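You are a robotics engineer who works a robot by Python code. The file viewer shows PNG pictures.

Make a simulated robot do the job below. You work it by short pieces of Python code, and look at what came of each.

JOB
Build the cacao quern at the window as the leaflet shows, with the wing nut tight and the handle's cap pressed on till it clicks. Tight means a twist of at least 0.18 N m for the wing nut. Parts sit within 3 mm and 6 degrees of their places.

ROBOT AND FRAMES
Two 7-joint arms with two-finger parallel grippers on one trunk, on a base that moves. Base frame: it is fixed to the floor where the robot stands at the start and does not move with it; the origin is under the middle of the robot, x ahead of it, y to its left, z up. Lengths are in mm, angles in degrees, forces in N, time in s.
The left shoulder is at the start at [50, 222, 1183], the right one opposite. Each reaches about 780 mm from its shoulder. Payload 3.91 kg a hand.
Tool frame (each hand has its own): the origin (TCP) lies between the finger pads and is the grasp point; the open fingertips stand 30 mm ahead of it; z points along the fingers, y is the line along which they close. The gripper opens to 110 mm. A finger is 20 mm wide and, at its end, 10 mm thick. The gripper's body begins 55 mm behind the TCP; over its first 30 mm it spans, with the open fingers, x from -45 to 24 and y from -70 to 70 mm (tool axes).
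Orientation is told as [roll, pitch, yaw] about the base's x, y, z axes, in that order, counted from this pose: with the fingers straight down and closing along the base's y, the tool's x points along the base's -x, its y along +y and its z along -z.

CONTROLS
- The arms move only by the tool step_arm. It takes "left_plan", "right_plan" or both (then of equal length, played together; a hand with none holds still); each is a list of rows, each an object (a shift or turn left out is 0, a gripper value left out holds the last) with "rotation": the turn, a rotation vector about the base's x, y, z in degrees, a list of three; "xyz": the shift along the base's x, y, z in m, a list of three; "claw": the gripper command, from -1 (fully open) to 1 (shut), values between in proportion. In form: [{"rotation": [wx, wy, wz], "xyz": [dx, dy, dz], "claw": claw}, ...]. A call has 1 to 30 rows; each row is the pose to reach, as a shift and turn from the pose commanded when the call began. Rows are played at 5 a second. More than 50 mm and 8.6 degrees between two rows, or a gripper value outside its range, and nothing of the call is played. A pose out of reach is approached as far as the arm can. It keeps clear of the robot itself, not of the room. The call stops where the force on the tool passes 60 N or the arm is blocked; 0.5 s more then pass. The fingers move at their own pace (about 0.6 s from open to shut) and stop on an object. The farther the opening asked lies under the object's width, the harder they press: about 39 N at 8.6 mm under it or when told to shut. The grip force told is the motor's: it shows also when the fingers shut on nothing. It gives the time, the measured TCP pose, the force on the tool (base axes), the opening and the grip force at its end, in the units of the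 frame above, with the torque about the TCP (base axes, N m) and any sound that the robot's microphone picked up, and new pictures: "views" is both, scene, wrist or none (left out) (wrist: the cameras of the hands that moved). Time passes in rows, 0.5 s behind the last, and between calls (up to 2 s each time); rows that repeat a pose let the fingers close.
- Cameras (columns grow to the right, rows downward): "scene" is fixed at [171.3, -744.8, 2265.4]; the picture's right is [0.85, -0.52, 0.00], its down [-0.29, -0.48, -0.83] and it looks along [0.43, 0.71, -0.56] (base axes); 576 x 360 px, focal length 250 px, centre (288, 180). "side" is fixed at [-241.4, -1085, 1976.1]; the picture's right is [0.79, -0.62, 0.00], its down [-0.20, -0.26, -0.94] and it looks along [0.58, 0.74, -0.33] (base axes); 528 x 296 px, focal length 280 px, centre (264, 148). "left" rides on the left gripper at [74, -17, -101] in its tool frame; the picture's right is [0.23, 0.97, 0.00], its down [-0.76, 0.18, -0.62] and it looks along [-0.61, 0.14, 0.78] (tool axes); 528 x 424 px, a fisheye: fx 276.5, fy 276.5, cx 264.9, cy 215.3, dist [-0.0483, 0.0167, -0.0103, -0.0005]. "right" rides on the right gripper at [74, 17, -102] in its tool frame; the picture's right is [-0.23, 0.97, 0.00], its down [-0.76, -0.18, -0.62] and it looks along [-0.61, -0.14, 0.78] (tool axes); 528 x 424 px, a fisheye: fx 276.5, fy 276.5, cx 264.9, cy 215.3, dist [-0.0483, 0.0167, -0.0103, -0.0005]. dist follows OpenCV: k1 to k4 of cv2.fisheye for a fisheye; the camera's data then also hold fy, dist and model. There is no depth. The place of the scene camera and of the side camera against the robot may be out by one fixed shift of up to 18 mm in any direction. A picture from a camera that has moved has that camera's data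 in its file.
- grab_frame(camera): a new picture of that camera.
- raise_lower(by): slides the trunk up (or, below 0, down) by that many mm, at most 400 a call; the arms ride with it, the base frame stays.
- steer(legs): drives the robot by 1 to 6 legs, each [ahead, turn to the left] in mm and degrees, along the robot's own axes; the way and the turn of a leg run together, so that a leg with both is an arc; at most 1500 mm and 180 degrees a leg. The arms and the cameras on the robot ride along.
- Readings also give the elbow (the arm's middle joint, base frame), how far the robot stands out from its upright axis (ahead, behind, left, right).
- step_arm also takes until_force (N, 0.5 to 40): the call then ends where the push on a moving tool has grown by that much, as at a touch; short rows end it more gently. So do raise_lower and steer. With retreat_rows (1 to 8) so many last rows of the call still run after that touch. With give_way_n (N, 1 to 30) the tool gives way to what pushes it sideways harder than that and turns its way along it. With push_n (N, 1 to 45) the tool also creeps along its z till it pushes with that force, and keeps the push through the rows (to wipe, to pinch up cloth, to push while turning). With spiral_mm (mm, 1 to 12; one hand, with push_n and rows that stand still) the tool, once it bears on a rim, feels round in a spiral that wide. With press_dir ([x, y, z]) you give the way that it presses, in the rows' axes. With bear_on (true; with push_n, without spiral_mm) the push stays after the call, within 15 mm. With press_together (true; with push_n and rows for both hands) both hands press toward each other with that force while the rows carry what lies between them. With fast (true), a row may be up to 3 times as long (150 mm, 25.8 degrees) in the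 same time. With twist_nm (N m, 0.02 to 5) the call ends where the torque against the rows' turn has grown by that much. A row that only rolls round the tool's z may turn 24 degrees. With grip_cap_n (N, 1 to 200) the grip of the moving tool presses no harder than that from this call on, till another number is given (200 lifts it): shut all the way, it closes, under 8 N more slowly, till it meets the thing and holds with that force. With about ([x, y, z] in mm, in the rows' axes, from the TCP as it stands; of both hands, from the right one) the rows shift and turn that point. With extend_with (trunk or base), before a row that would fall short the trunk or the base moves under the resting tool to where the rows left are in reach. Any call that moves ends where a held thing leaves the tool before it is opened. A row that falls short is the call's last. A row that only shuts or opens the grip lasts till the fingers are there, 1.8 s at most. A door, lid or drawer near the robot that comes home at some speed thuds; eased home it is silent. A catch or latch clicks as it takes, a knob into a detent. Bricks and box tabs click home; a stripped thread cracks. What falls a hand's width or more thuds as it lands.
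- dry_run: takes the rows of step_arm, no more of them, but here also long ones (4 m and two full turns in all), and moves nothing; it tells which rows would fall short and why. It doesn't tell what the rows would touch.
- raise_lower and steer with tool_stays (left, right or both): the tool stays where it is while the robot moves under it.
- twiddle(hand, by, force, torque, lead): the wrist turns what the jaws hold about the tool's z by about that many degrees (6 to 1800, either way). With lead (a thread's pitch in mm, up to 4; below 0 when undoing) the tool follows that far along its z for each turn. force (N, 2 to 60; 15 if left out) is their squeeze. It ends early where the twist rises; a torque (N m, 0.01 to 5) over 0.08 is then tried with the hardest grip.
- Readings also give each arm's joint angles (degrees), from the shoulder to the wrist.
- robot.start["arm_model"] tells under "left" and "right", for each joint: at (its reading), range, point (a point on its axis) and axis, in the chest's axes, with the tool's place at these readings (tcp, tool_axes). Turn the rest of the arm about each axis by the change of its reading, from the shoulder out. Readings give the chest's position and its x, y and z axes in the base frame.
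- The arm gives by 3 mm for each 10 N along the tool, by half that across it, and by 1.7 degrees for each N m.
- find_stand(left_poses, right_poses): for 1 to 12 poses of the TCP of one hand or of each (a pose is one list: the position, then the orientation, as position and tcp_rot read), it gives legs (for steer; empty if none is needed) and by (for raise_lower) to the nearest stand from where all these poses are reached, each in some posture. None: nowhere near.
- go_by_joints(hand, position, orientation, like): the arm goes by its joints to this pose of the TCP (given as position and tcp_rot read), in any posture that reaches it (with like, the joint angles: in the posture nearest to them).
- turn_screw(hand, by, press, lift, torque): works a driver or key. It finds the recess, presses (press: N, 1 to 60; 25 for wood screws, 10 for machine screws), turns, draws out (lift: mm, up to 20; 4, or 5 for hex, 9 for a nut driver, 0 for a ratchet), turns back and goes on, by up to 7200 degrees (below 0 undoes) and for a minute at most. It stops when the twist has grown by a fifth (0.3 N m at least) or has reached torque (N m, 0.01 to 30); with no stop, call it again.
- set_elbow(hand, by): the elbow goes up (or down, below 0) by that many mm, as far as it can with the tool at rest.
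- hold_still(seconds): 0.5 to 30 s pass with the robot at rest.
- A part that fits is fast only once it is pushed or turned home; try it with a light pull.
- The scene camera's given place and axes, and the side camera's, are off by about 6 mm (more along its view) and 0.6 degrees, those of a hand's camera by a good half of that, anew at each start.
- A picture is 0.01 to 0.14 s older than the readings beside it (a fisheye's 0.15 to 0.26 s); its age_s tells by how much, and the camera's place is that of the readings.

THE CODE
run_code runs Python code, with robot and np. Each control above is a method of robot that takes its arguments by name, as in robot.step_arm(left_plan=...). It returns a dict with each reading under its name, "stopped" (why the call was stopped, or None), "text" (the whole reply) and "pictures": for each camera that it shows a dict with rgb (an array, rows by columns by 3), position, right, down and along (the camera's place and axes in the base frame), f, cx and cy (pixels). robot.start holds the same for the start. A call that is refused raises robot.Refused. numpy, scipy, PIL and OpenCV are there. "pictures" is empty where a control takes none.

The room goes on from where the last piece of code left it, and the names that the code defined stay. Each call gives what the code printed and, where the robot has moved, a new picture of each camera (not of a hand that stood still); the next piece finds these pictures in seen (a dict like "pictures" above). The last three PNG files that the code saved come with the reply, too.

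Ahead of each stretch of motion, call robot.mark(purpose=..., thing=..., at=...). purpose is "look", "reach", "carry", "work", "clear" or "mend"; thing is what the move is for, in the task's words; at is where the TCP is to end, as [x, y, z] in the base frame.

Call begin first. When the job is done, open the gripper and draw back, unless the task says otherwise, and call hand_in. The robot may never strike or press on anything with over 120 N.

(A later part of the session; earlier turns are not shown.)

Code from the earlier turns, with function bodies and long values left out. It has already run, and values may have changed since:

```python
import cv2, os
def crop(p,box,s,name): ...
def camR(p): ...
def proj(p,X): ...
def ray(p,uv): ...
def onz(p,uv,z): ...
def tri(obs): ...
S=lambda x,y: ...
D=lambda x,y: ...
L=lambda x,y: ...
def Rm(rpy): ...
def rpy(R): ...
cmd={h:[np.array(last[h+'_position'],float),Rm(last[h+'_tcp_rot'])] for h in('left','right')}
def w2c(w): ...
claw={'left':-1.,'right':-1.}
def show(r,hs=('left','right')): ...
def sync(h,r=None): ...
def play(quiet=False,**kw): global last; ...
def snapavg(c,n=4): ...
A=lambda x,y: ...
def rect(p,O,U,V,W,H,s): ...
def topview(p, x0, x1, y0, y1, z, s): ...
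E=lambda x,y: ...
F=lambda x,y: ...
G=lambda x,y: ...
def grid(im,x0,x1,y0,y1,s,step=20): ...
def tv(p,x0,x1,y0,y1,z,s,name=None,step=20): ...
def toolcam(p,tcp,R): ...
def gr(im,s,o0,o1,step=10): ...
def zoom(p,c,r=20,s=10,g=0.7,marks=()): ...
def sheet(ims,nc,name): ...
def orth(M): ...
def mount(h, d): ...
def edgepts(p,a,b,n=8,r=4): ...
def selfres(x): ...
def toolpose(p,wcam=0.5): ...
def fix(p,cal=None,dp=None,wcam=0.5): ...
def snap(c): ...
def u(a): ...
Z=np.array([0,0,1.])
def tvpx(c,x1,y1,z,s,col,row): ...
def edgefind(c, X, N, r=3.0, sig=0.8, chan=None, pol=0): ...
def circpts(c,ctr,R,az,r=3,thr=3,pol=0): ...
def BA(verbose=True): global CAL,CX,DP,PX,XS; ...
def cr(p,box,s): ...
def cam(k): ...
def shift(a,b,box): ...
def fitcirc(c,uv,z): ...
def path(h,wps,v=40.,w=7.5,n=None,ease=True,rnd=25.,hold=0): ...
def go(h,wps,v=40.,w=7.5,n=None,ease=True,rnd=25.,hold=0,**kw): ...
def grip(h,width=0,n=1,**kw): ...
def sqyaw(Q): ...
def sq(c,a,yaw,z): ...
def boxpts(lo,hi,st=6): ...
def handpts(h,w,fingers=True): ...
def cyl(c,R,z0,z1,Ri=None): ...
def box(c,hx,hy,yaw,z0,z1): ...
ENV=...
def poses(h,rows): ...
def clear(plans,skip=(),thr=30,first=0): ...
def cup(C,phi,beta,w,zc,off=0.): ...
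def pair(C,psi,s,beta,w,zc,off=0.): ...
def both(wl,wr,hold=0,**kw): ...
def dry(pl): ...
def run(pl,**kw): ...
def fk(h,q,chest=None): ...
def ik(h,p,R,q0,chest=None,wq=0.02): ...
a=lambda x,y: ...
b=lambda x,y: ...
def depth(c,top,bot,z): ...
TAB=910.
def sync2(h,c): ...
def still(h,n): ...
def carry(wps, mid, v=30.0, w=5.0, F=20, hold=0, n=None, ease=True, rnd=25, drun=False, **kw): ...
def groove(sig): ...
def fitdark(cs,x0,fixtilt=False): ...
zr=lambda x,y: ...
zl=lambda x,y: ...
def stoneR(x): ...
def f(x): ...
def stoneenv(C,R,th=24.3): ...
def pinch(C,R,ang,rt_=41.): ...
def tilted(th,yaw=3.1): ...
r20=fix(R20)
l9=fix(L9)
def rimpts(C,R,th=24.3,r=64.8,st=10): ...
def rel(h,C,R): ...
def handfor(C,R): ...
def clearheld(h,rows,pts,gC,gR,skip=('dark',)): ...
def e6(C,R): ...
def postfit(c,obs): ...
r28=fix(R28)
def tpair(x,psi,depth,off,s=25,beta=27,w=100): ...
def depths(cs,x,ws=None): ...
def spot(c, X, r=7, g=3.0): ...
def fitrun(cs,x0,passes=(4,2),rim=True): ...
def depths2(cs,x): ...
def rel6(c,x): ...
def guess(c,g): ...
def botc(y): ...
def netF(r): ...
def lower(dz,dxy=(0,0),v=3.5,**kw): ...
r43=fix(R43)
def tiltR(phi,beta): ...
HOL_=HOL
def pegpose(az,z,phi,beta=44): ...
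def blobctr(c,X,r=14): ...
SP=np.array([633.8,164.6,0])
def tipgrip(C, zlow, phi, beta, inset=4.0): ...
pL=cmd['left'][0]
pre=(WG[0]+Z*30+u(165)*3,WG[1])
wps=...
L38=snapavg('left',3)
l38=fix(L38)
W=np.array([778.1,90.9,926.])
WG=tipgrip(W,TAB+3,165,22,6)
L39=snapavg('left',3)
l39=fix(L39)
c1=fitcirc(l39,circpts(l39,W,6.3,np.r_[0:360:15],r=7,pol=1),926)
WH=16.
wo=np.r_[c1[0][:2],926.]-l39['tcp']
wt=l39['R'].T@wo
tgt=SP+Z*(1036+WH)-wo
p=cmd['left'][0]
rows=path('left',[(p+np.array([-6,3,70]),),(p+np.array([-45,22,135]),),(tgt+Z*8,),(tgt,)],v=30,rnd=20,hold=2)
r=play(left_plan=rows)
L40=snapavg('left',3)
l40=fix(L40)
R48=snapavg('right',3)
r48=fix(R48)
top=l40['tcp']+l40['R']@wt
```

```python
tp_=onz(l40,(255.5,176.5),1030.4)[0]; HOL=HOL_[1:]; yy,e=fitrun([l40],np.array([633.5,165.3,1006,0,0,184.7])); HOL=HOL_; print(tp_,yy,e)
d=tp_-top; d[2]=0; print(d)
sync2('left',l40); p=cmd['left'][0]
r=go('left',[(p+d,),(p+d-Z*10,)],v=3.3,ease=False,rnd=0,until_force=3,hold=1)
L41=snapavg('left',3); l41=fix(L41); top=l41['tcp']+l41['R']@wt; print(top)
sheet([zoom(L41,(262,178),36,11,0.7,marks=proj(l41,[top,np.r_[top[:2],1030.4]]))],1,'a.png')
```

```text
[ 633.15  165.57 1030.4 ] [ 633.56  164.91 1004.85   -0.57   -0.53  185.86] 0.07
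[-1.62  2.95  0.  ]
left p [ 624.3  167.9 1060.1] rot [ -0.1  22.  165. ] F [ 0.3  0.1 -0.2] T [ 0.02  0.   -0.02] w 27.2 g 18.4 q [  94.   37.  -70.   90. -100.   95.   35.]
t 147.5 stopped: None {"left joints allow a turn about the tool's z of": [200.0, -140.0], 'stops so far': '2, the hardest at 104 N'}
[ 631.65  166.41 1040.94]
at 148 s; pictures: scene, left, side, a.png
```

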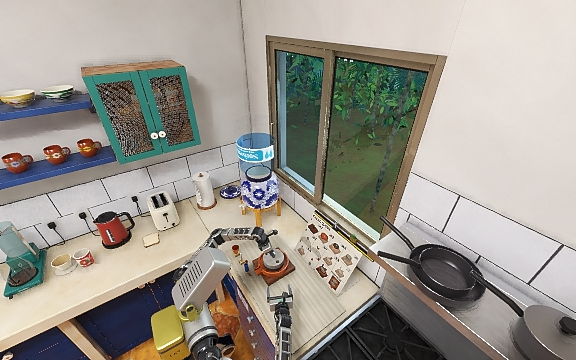

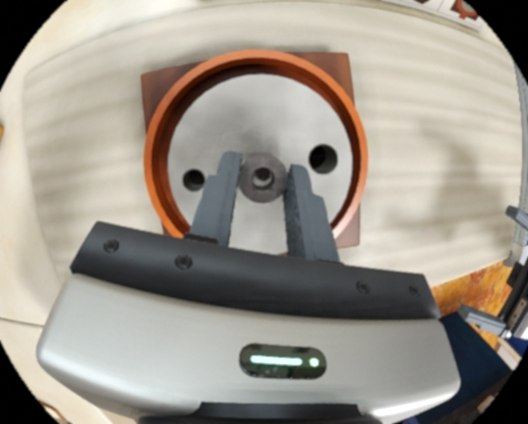

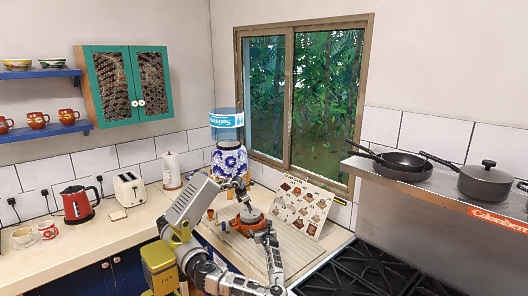

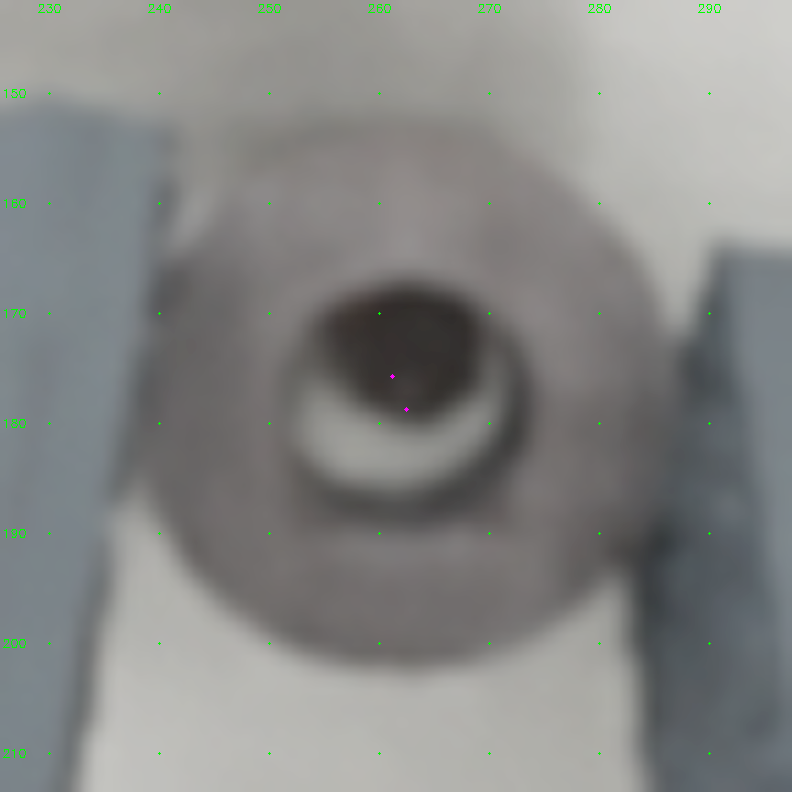

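```python
d=onz(l41,(263,173.9),1030.4)[0]-top; d[2]=0; print(d)
p=cmd['left'][0]
r=go('left',[(p+d-Z*2,),(p+d-Z*22,)],v=3,ease=False,rnd=0,until_force=4)
L42=snapavg('left',3); l42=fix(L42); top=l42['tcp']+l42['R']@wt; print(top); R49=snapavg('right',3); r49=fix(R49)
sheet([zoom(L42,(262,178),36,11,0.7,marks=proj(l42,[top,np.r_[top[:2],1030.4]])),zoom(R49,(255,58),36,11,0.8)],2,'a.png')
```

```text
[ 0.98 -1.13  0.  ]
left p [ 624.9  168.4 1040.9] rot [  0.  22. 165.] F [-0.6 -1.6  0.3] T [-0.04 -0.02 -0.01] w 27.2 g 18.8 q [  92.   38.  -71.   91. -102.   93.   36.]
t 150.0 stopped: stopped in row 8 (left hand): the force on the tool changed by as much as was asked; the commanded pose now lies on the row's line, as far along as the tool got {"left joints allow a turn about the tool's z of": [200.0, -140.0], 'stops so far': '2, the hardest at 104 N', 'stopped in row 8 (left hand)': "the force on the tool changed by as much as was asked; the commanded pose now lies on the row's line, as far along as the tool got"}
[ 632.56  166.29 1021.55]
at 150 s; pictures: scene, left, side, a.png
```

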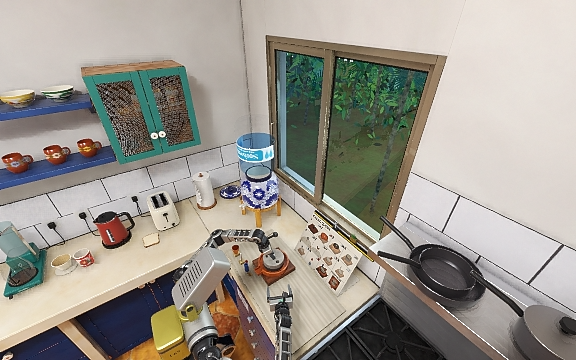

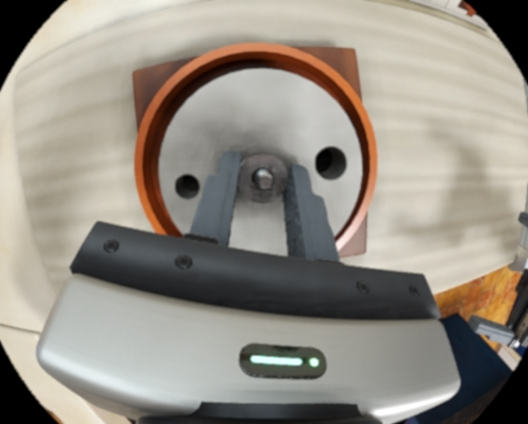

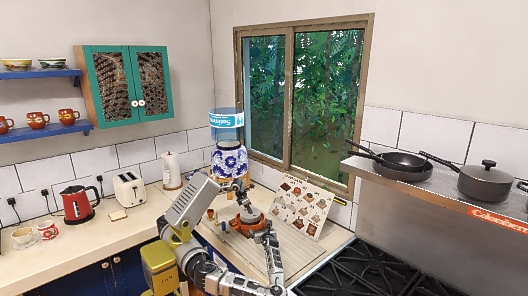

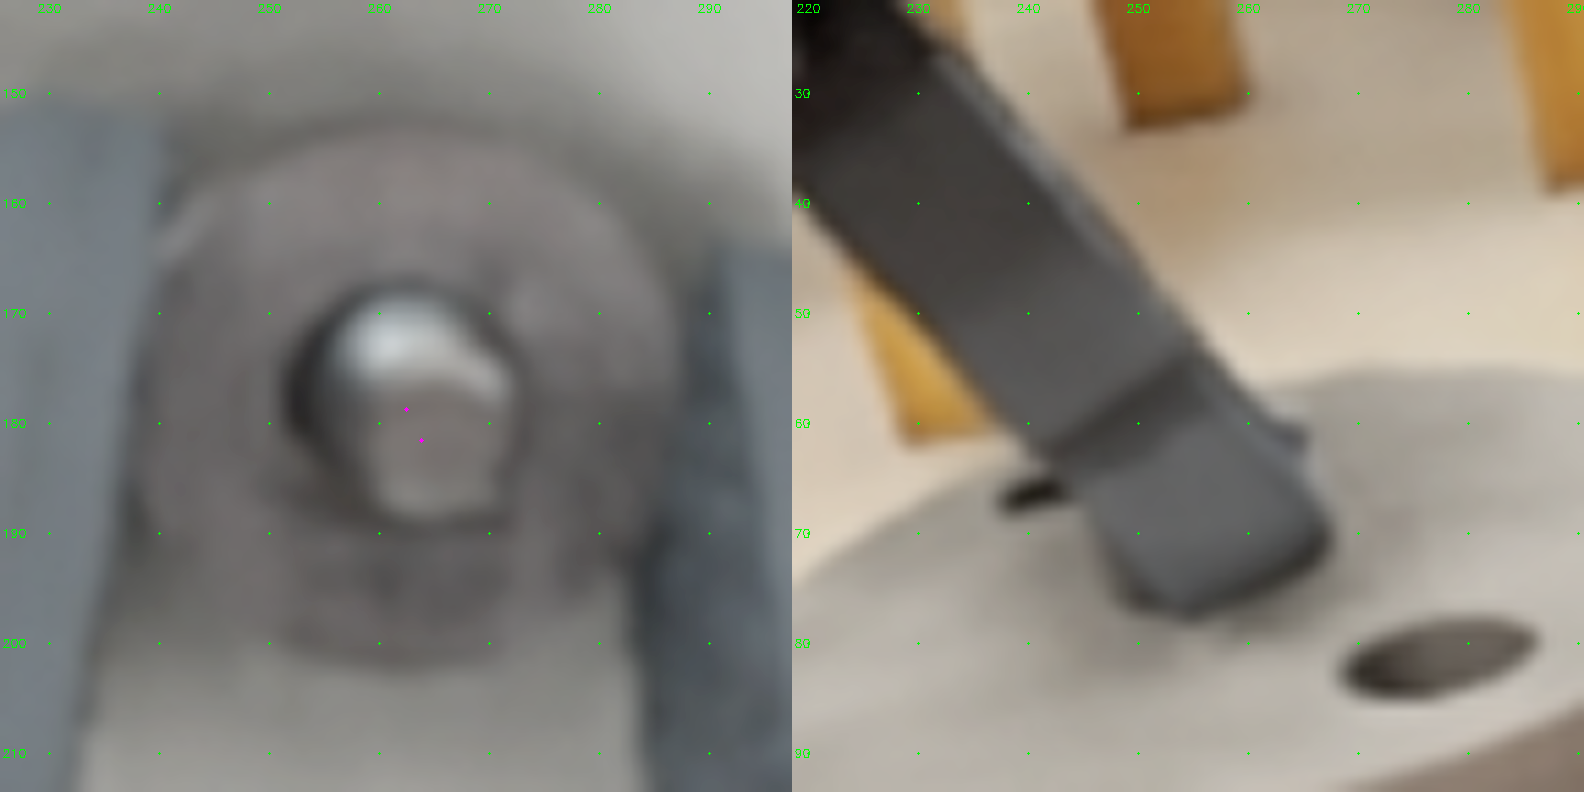

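```python
robot.mark(purpose='clear',thing='spacer',at=(cmd['left'][0]+Z*90).tolist())
r=grip('left',42,quiet=True,grip_cap_n=200)
r=robot.raise_lower(by=90); last=r; show(r); sync('left'); sync('right')
L43=snapavg('left',2); l43=fix(L43); R50=snapavg('right',3); r50=fix(R50)
NT=np.array([481,189.5,920.])
sheet([zoom(c,proj(c,NT)[0],24,9,0.8,marks=proj(c,[NT])) for c in(r43,r28,r20,l9,cam('l1'),cam('r1'),r50)]+[zoom(R50,proj(r50,SP+Z*1020)[0],24,9,0.8)],4,'a.png')
```

```text
left p [ 626.6  169.3 1131.2] rot [  0.   21.9 165. ] F [-1.1  0.1  0.2] T [-0.01  0.01  0.03] w 42.2 g 0.1 q [  92.   38.  -71.   91. -101.   93.   36.]
right p [ 537.7  -73.7 1138.7] rot [  -0.2   75.  -113.1] F [-0.4  0.4  0.5] T [ 0.02 -0.02 -0.01] w 98.9 g 0.1 q [ 83.  61. -82. 119. -65.  21. -28.]
t 152.1 stopped: None {'stops so far': '2, the hardest at 104 N'}
at 152 s; pictures: scene, right, left, side, a.png
```

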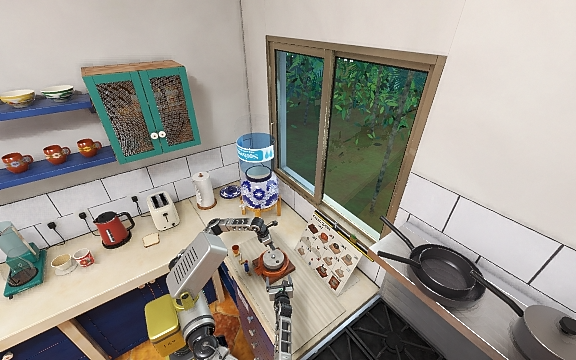

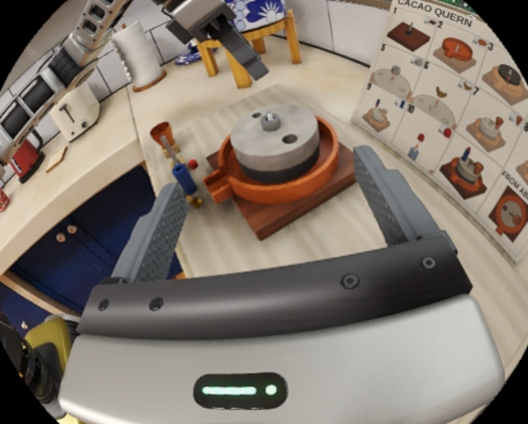

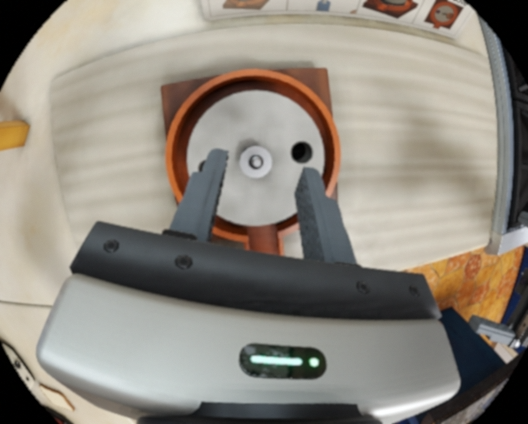

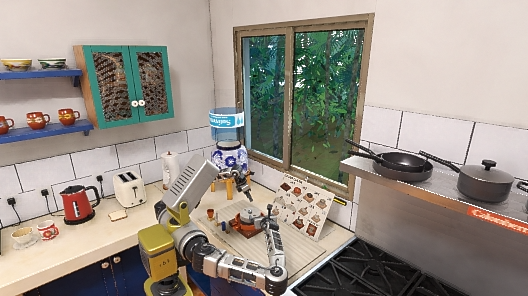

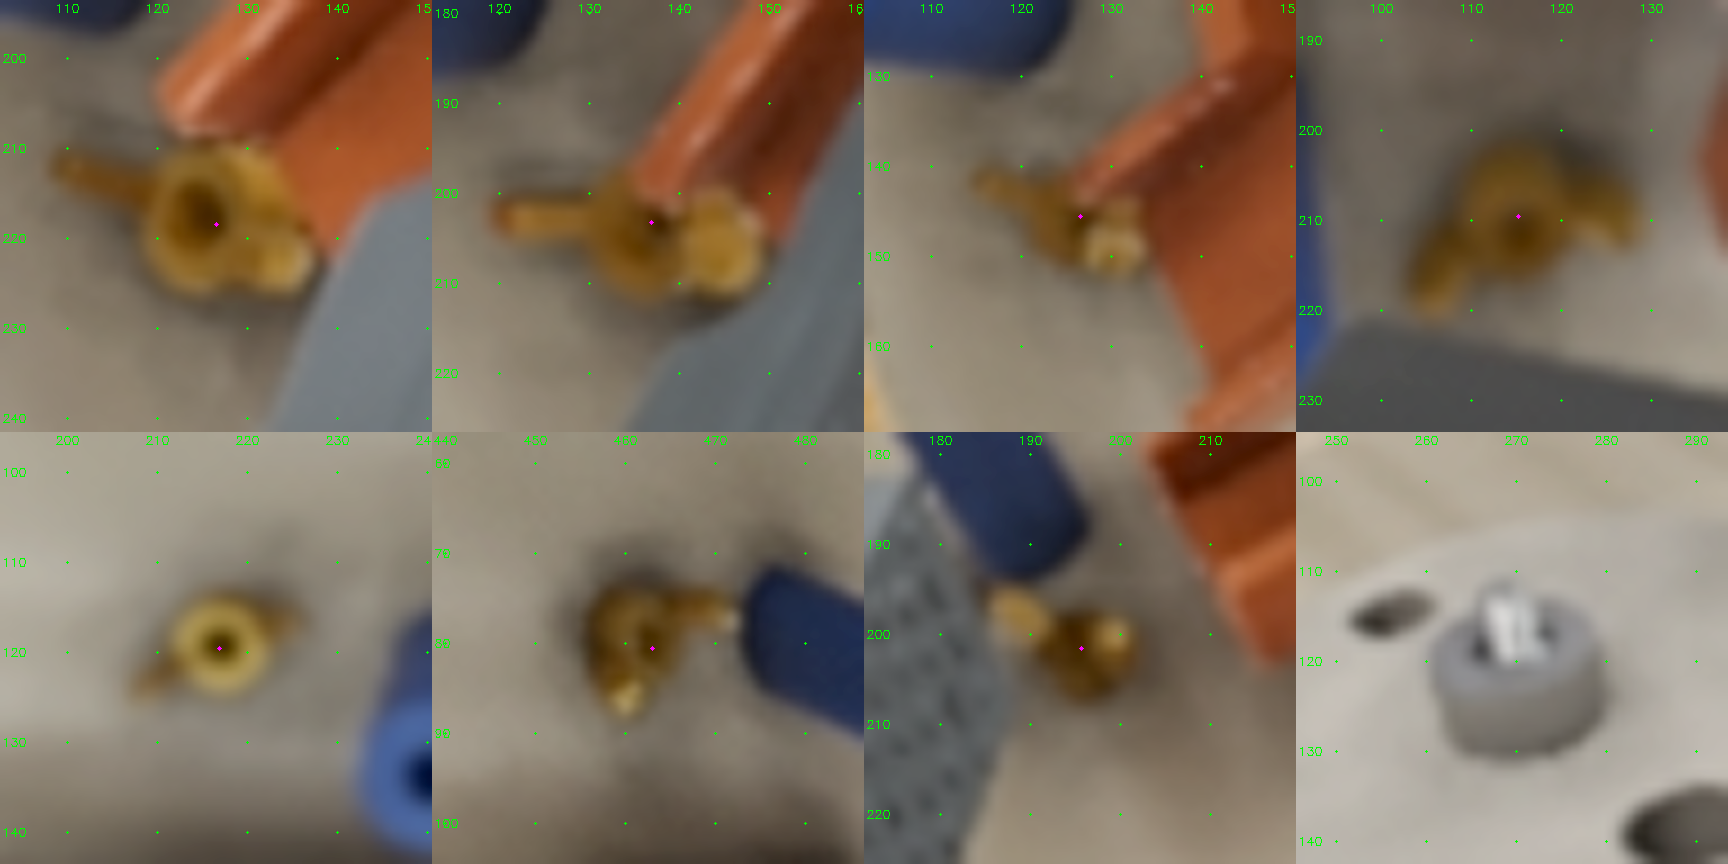

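```python
import inspect
l44=snap('left'); r51=snap('right')
from PIL import Image
sheet([Image.fromarray(l44['rgb']).resize((1056,848)), Image.fromarray(r51['rgb']).resize((1056,848))],2,'a.png')
```

```text
at 152 s; pictures: none, as the robot has not moved
```

View a.png

```text
The path a.png is not an absolute path, it should start with `/`. Maybe you meant /a.png?
```

```python
print(l44.keys())
sheet([cv2.resize(l44['rgb'],None,fx=2,fy=2,interpolation=cv2.INTER_CUBIC), cv2.resize(r51['rgb'],None,fx=2,fy=2,interpolation=cv2.INTER_CUBIC)],2,'a.png')
```

```text
dict_keys(['position', 'right', 'down', 'along', 'f', 'cx', 'cy', 'fy', 'dist', 'model', 'age_s', 'rgb', 'tcp', 'R', 'h'])
at 152 s; pictures: none, as the robot has not moved
```

```python
import os; print(os.getcwd())
l44=fix(snapavg('left',4)); r51=fix(snapavg('right',4))
sheet([cv2.resize(l44['rgb'],None,fx=2,fy=2,interpolation=cv2.INTER_CUBIC), cv2.resize(r51['rgb'],None,fx=2,fy=2,interpolation=cv2.INTER_CUBIC)],2,'a.png')
for nm,p in [('nut',(481,189.5,921)),('blue',(479.3,232.5,964)),('pin',(476.3,301.3,1000)),('cap',(502,289,926)),('hop',(473,381,972)),('SP',(633.3,165.3,1030))]:
    print(nm,proj(l44,p)[0].round(1),proj(r51,p)[0].round(1))
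```

```text
/workdir/runs/start0
nut [242.  266.9] [195.4 201.2]
blue [208.4 286.1] [178.5 170. ]
pin [150.6 305.1] [162.1 136.9]
cap [169.  258.9] [191.2 162.1]
hop [105.6 293.9] [161.5 131. ]
SP [258.1 163.2] [267.8 113.8]
at 152 s; pictures: none, as the robot has not moved
```

View /workdir/runs/start0/a.png

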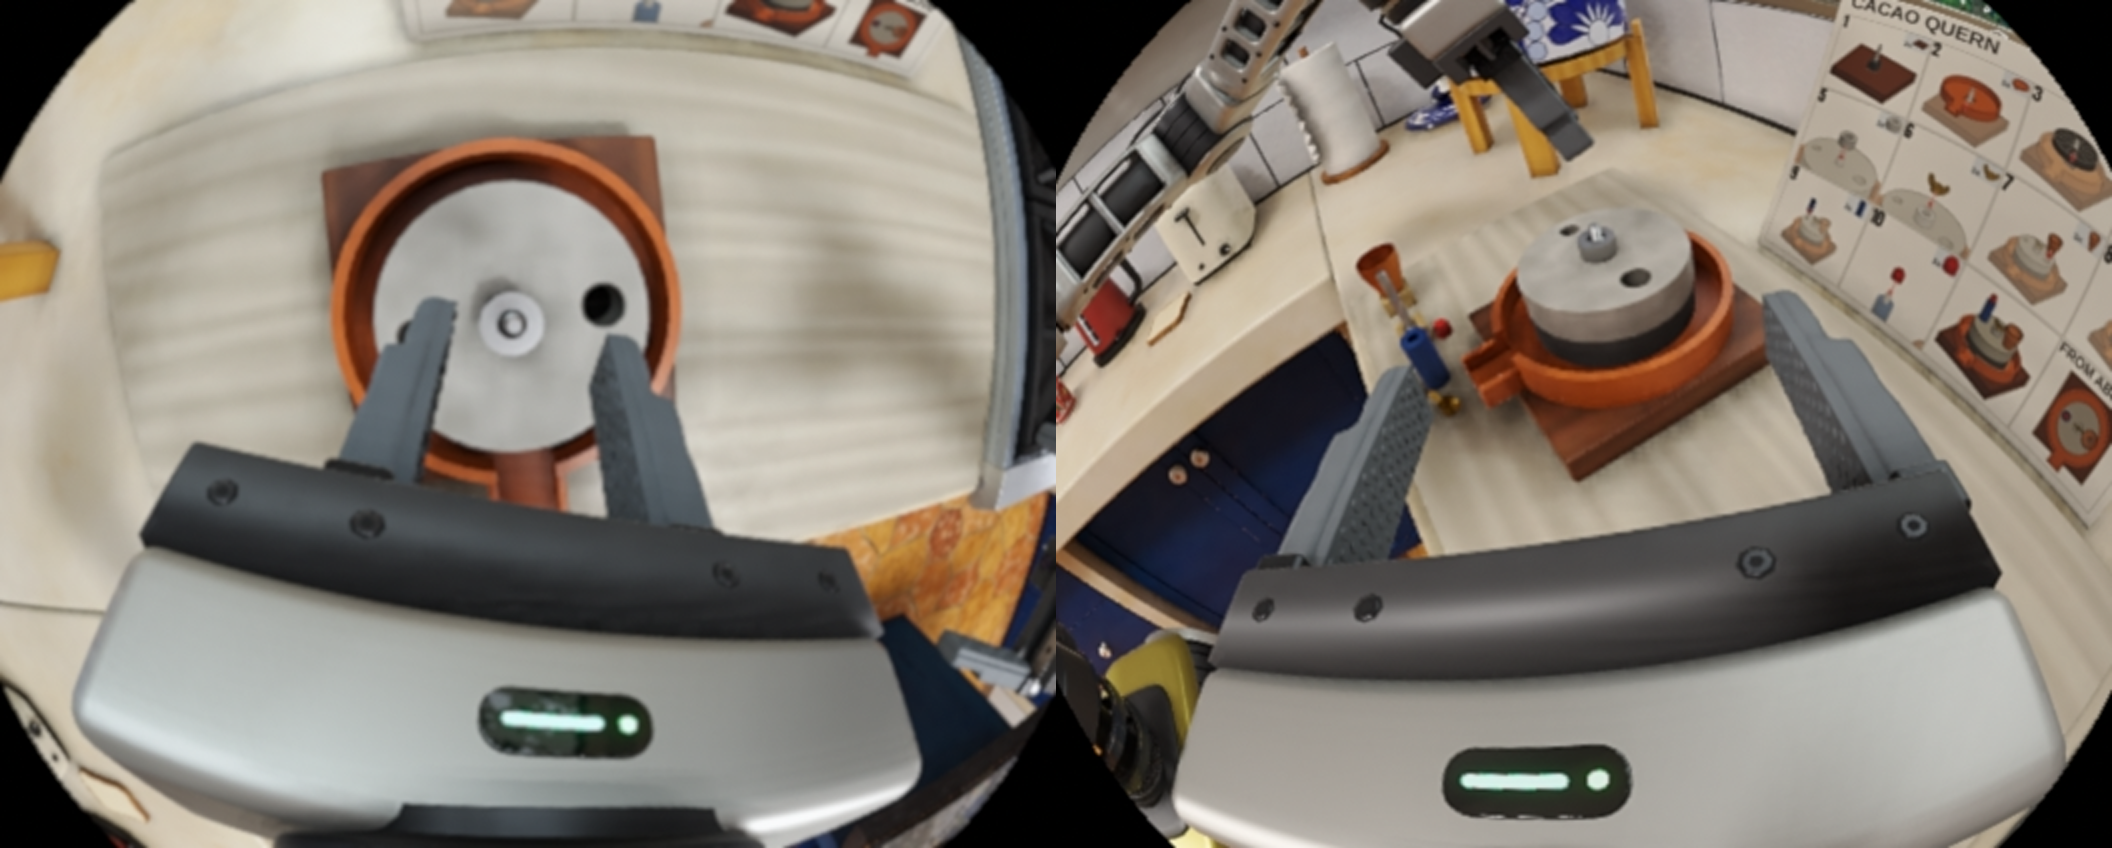

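```python
ENV.pop('spacer',None)
print(cmd['left'][0], rpy(cmd['left'][1]), claw['left'])
NUT=np.array([481,189.5,910.])
wps=[((540,181,1085),(0,8,138),30),((481,189.5,1030),(0,0,122),30),((481,189.5,990),(0,0,122),30)]
rows=path('left',wps,v=35,w=7,hold=2)
clear({'left':rows}); dry({'left':rows})
```

```text
[ 626.6  169.3 1131.2] [  0.   21.9 165. ] 0.23636363636363633
rows 13 clear {'l:spout': (6.4, 10), 'l:blue': (14.6, 10), 'l:nut': (28.0, 10)}
every row is in reach
at 152 s; pictures: scene, side
```

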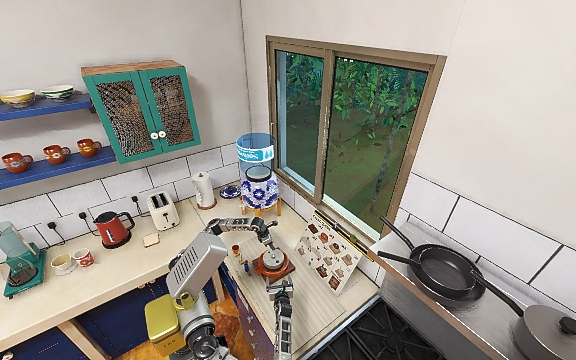

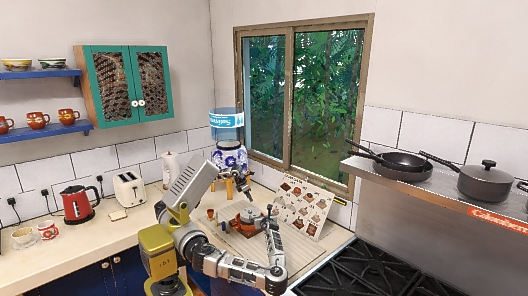

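```python
robot.mark(purpose='reach',thing='wing nut',at=[481,189.5,942])
wps=[((540,181,1085),(0,8,138),30),((481,189.5,1035),(0,0,122),30),((481,189.5,998),(0,0,122),30)]
r=go('left',wps,v=35,w=7,hold=2)
l45=fix(snapavg('left',4)); r52=fix(snapavg('right',4))
print(l45['tcp'],rpy(l45['R']))
uv=proj(l45,(481,189.5,921))[0]; print(uv)
sheet([zoom(l45,uv,40,11),zoom(r52,proj(r52,(481,189.5,921))[0],20,22)],2,'a.png')
```

```text
left p [477.  189.8 996.5] rot [ -0.2   0.3 122.1] F [ 0.5 -0.3  0. ] T [ 0.   -0.03  0.02] w 29.8 g 0.0 q [ 79.  50. -77. 116. -95.  97.   7.]
t 154.8 stopped: None {'left_mean force': [0.13, 0.2, -0.51], 'right_mean force': [-0.5, 0.05, -0.37], "left joints allow a turn about the tool's z of": [170.0, -160.0], 'stops so far': '2, the hardest at 104 N'}
[477.75 190.5  997.27] [ -0.19   0.27 122.13]
[260.99 137.32]
at 155 s; pictures: scene, left, side, a.png
```

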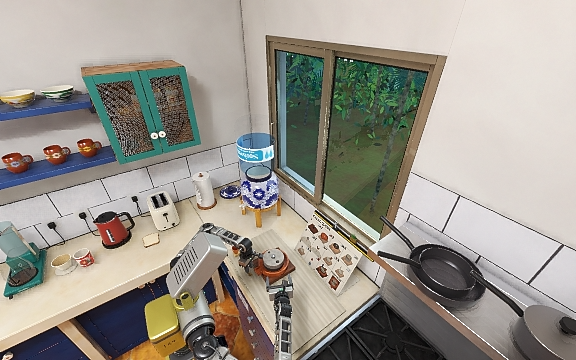

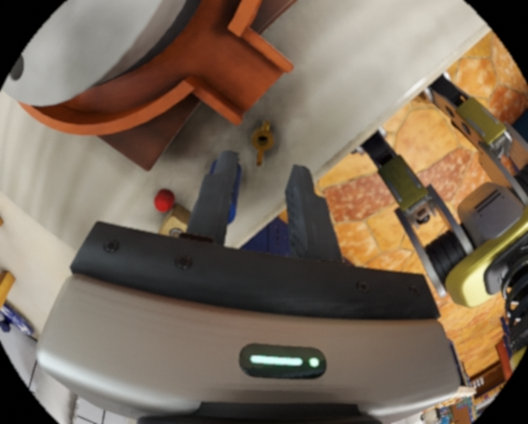

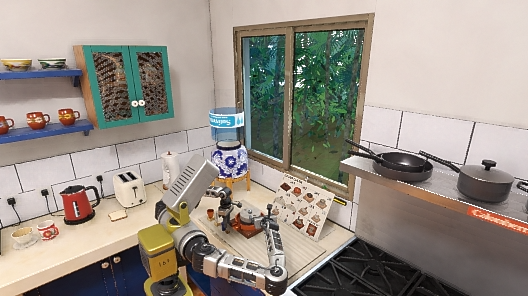

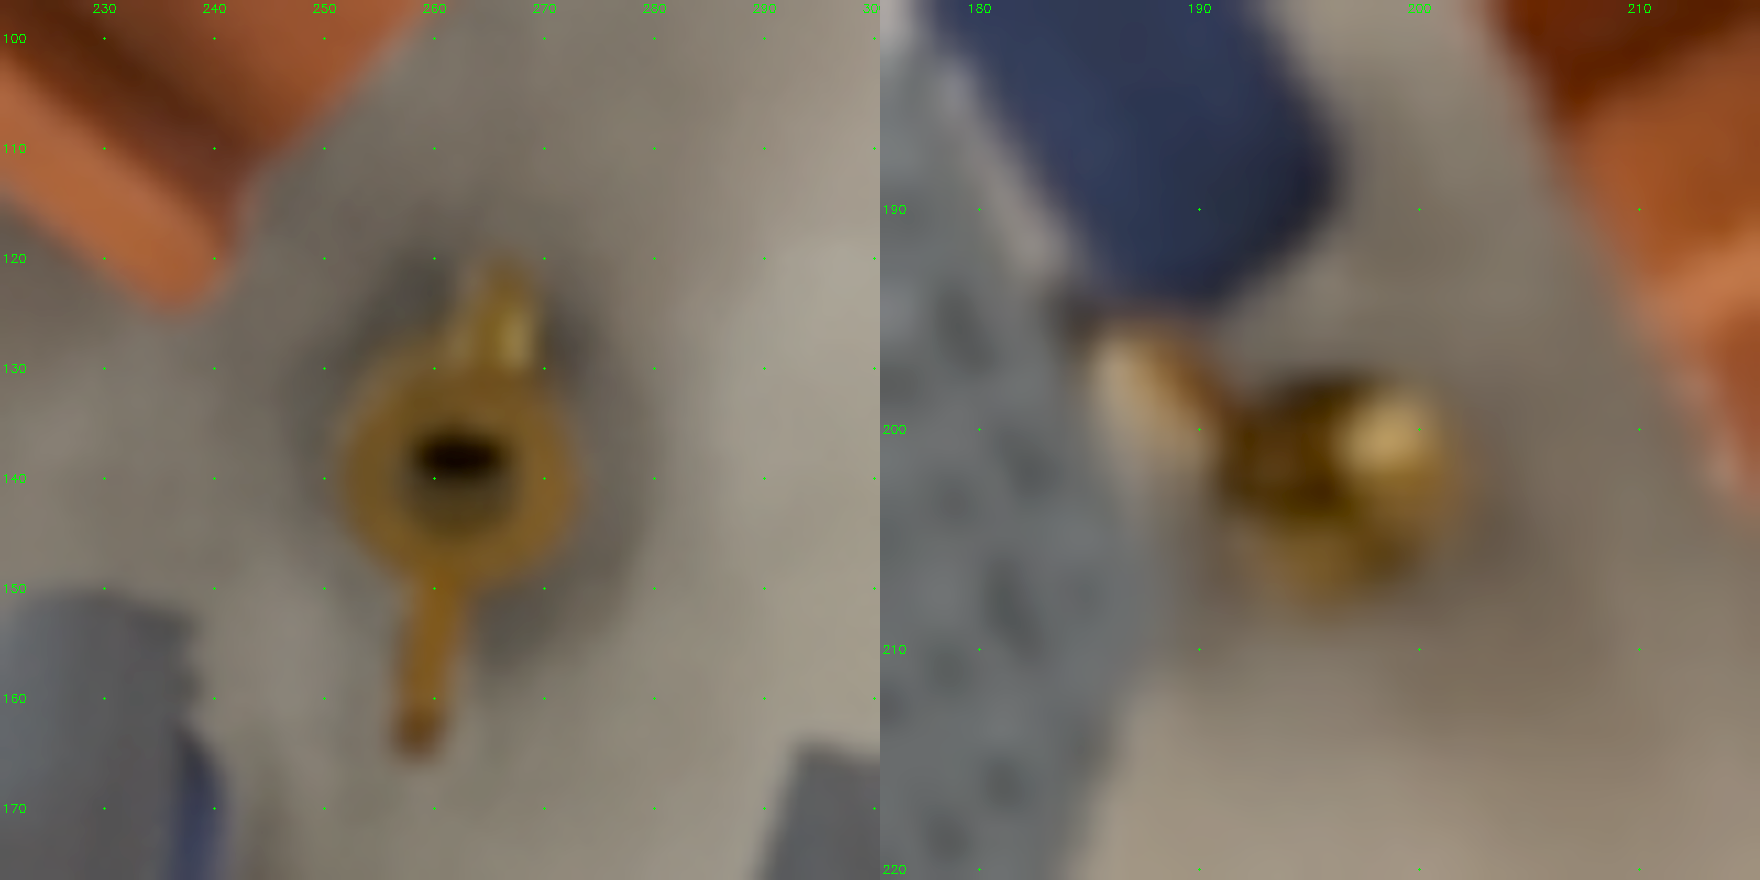

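```python
for z in (918,920,922):
    print(z,onz(l45,[(262.3,140.4)],z).round(1), onz(l45,[(251.3,139.5),(273.5,140.5)],z).round(1))
print('wings',onz(l45,[(258.3,165),(266.7,121)],929).round(1), onz(l45,[(260.3,152),(259.2,160),(265.5,128)],925).round(1))
print(tri([(l45,(258.4,164)),(r52,(186.5,196.5))]), tri([(l45,(266.6,123)),(r52,(198,200))]))
print('spout corner',onz(l45,[(237,125.5)],962).round(1),onz(l45,[(243.5,112)],945).round(1))
im=tv(l45,440,540,140,260,920,7,'a.png',10)
```

```text
918 [[477.8 191.5 918. ]] [[483.9 196.6 918. ]
 [472.  185.7 918. ]]
920 [[478.3 190.9 920. ]] [[484.4 195.9 920. ]
 [472.6 185.2 920. ]]
922 [[478.9 190.3 922. ]] [[485.  195.3 922. ]
 [473.3 184.6 922. ]]
wings [[469.3 203.8 929. ]
 [489.  175.9 929. ]] [[474.3 196.8 925. ]
 [470.3 202.  925. ]
 [484.9 181.1 925. ]]
(array([469.95, 203.3 , 928.48]), [array([-0.2, -0.4]), array([-0.2,  0. ])]) (array([487.88, 176.27, 932.9 ]), [array([1. , 1.4]), array([ 0.7, -0.1])])
spout corner [[506.7 181.3 962. ]] [[506.9 177.7 945. ]]
at 155 s; pictures: a.png
```

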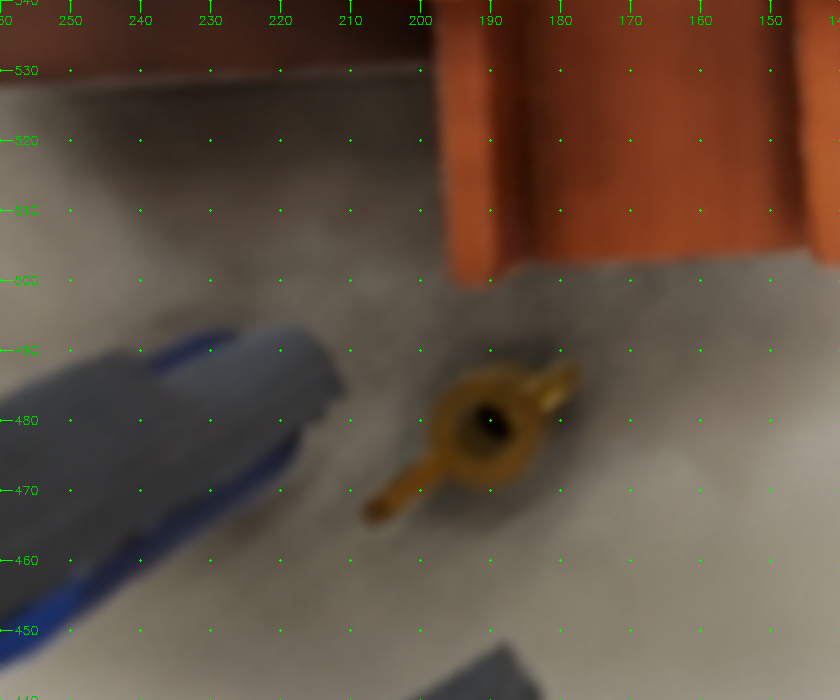

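```python
sync2('left',l45)
NUT=np.array([478.7,190.5,910.])
robot.mark(purpose='reach',thing='wing nut',at=[478.7,190.5,942.5])
r=go('left',[((478.7,190.5,975),(0,0,125),None),((478.7,190.5,942.5),(0,0,125),None)],v=6,w=3,ease=False,hold=2,until_force=4)
l46=fix(snapavg('left',4)); r53=fix(snapavg('right',4))
print(l46['tcp'],rpy(l46['R']))
uv=proj(l46,(478.7,190.5,921))[0]; print(uv)
ax=[proj(l46,l46['tcp']+l46['R']@np.array([0,0,zz]))[0] for zz in (12,22,32)]
sheet([zoom(l46,uv,55,8,marks=ax),zoom(r53,proj(r53,(481,189.5,921))[0],22,20)],2,'a.png')
```

```text
left p [480.1 190.2 942.7] rot [  0.   -0.1 125. ] F [ 0.3 -0.7 -0.7] T [-0.01  0.01  0.01] w 29.8 g 0.1 q [  72.   50.  -80.  114. -102.   91.    8.]
t 157.6 stopped: None {'left_mean force': [0.36, -0.35, 0.0], 'right_mean force': [0.24, -0.17, 0.17], "left joints allow a turn about the tool's z of": [180.0, -160.0], 'stops so far': '2, the hardest at 104 N'}
[478.77 189.64 942.38] [  0.01  -0.07 125.05]
[261.25 181.07]
at 158 s; pictures: scene, left, side, a.png
```

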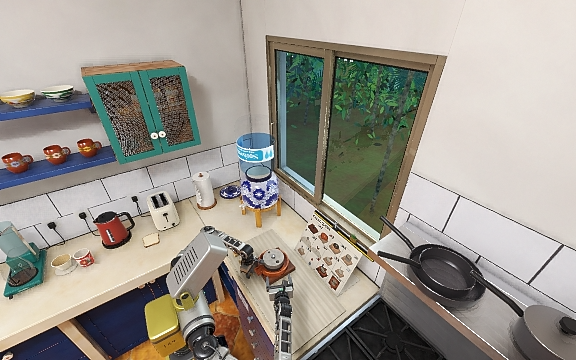

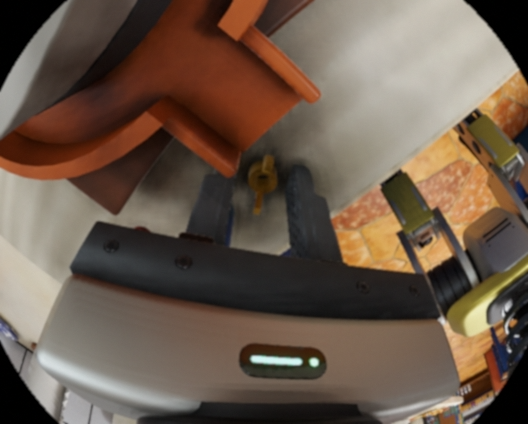

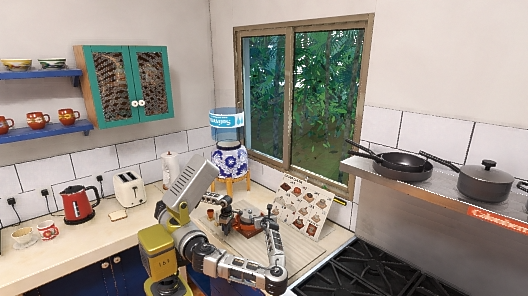

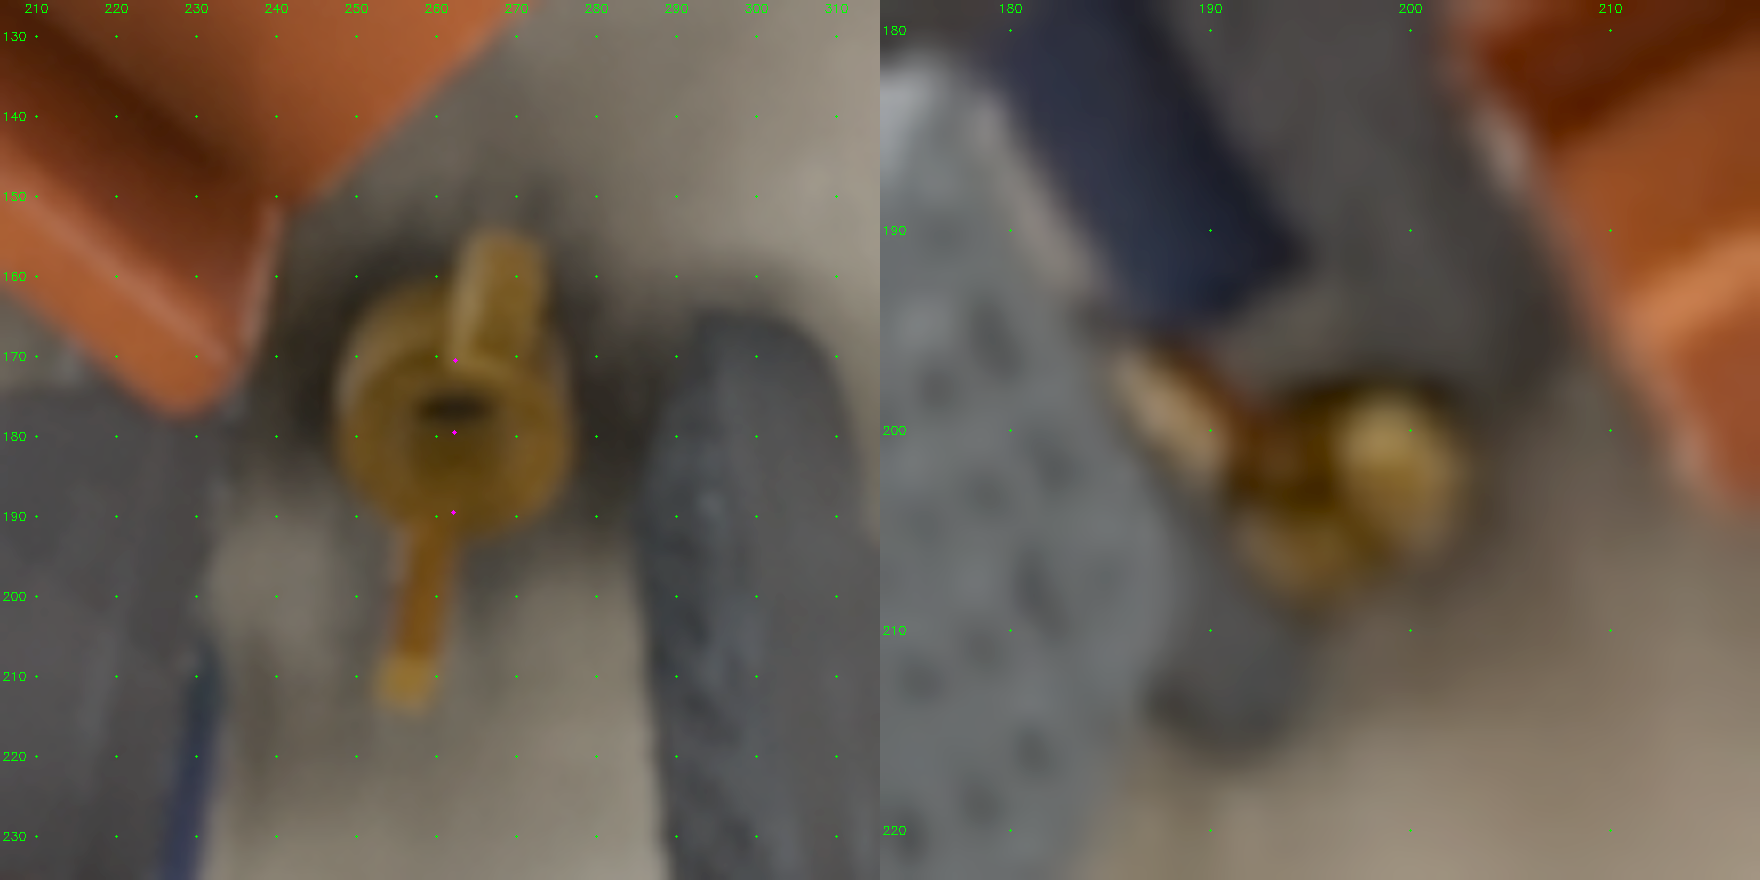

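```python
r=grip('left',0,1)
l47=fix(snapavg('left',4))
print(l47['tcp'],rpy(l47['R']))
ax=[proj(l47,l47['tcp']+l47['R']@np.array([0,0,zz]))[0] for zz in (12,22,32)]
sheet([zoom(l47,ax[1],45,10,marks=ax)],1,'a.png')
for yaw in (200,240,270,290,300):
    q=ik('left',np.array([633.3,165.3,1066.]),Rm((0,0,yaw)),np.array(r['left_joint angles'],float)); print(yaw,q)
```

```text
left p [480.2 190.2 942.8] rot [  0.   -0.1 125. ] F [ 0.1 -0.4  0. ] T [ 0.   -0.02  0.  ] w 14.7 g 38.9 q [  72.   50.  -80.  114. -102.   91.    8.]
t 158.2 stopped: None {'left_mean force': [-0.06, 0.26, 0.05], 'right_mean force': [-0.17, -0.32, -0.34], "left joints allow a turn about the tool's z of": [180.0, -160.0], 'stops so far': '2, the hardest at 104 N'}
[478.83 189.63 942.48] [  0.01  -0.07 125.05]
200 (array([ 88.9 ,  26.17, -74.04,  68.63, -96.7 , 104.  ,  61.44]), np.float64(0.012371439732094456))
240 (array([ 88.1 ,  25.95, -72.56,  68.62, -97.84, 104.77, 101.33]), np.float64(0.015054987693018817))
270 (array([ 87.29,  25.71, -71.06,  68.61, -99.  , 105.55, 131.2 ]), np.float64(0.018649865389071145))
290 (array([  86.6 ,   25.48,  -69.76,   68.61, -100.02,  106.23,  151.08]), np.float64(0.021429338408951896))
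300 (array([  86.19,   25.34,  -68.99,   68.61, -100.63,  106.63,  161.  ]), np.float64(0.022887322571778966))
at 158 s; pictures: scene, left, side, a.png
```

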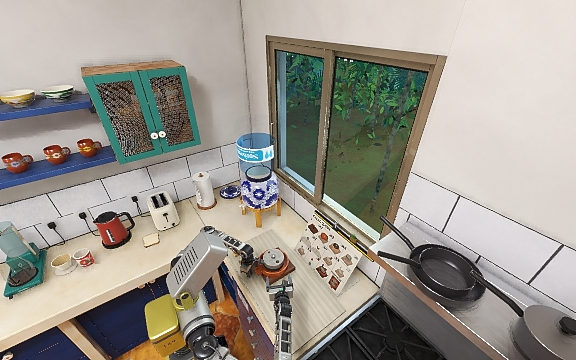

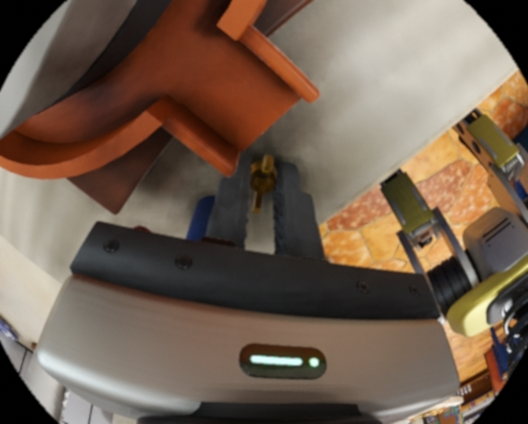

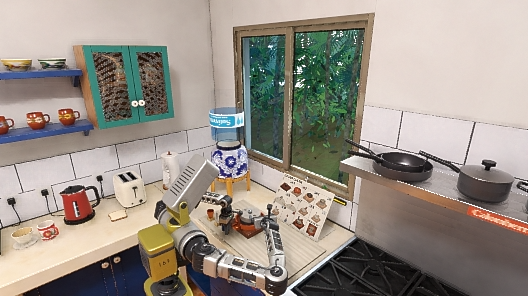

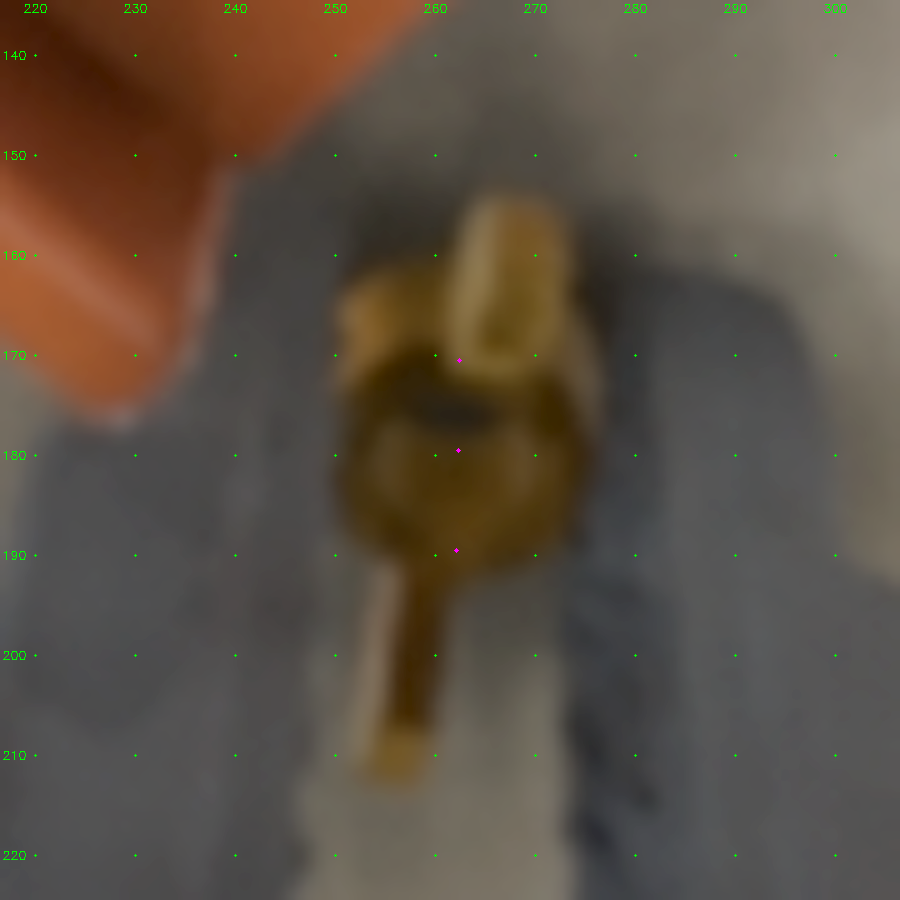

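```python
SP=np.array([633.3,165.3,1030.4])
ENV['quern']=cyl((633.3,165.3),66,940,1006) if 'cyl' in globals() else None
p0=cmd['left'][0]
wps=[((p0[0],p0[1],1010),(0,0,127),None),((530,182,1085),(0,0,180),None),((633.3,165.3,1105),(0,0,270),None),((633.3,165.3,1098),(0,0,285),None)]
rows=path('left',wps,v=35,w=8,hold=2)
clear({'left':rows},skip=('nut','table')); dry({'left':rows})
```

```text
rows 28 clear {'l:spout': (9.3, 0), 'l:blue': (13.0, 0), 'l:quern': (29.5, 0)}
every row is in reach
at 158 s; pictures: scene, side
```

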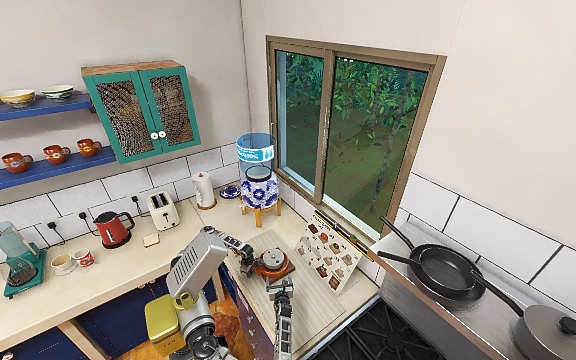

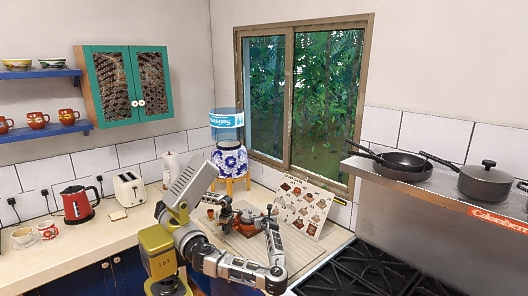

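```python
robot.mark(purpose='carry',thing='wing nut',at=[633.3,165.3,1061])
wps=[((p0[0],p0[1],1010),(0,0,130),None),((530,182,1085),(0,0,195),None),((633.3,165.3,1105),(0,0,275),None),((633.3,165.3,1096),(0,0,285),None)]
rows=path('left',wps,v=35,w=8.0,ease=True,hold=2)
print(len(rows))
r=play(left_plan=rows)
l48=fix(snapavg('left',4)); r54=fix(snapavg('right',4))
print(l48['tcp'],rpy(l48['R']))
ax=[proj(l48,l48['tcp']+l48['R']@np.array([0,0,zz]))[0] for zz in (20,32,l48['tcp'][2]-1030.4,l48['tcp'][2]-1021.5)]
ax2=[proj(r54,l48['tcp']+l48['R']@np.array([0,0,zz]))[0] for zz in (20,32,l48['tcp'][2]-1030.4,l48['tcp'][2]-1021.5)]
sheet([zoom(l48,ax[2],45,10,marks=ax),zoom(r54,ax2[1]+np.array([0,15]),45,10,marks=ax2)],2,'a.png')
```

```text
28
left p [ 633.7  164.2 1097.6] rot [  0.1  -0.3 -75.2] F [ 0.2  0.4 -1. ] T [0.03 0.02 0.04] w 14.7 g 39.2 q [ 98.  26. -84.  66. -87. 101. 146.]
t 163.9 stopped: None {'left_mean force': [-0.04, 0.06, -0.45], 'right_mean force': [-0.09, 0.07, 0.05], "left joints allow a turn about the tool's z of": [310.0, -20.0], 'stops so far': '2, the hardest at 104 N'}
[ 634.34  163.43 1097.6 ] [  0.04  -0.27 -75.14]
at 164 s; pictures: scene, left, side, a.png
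```

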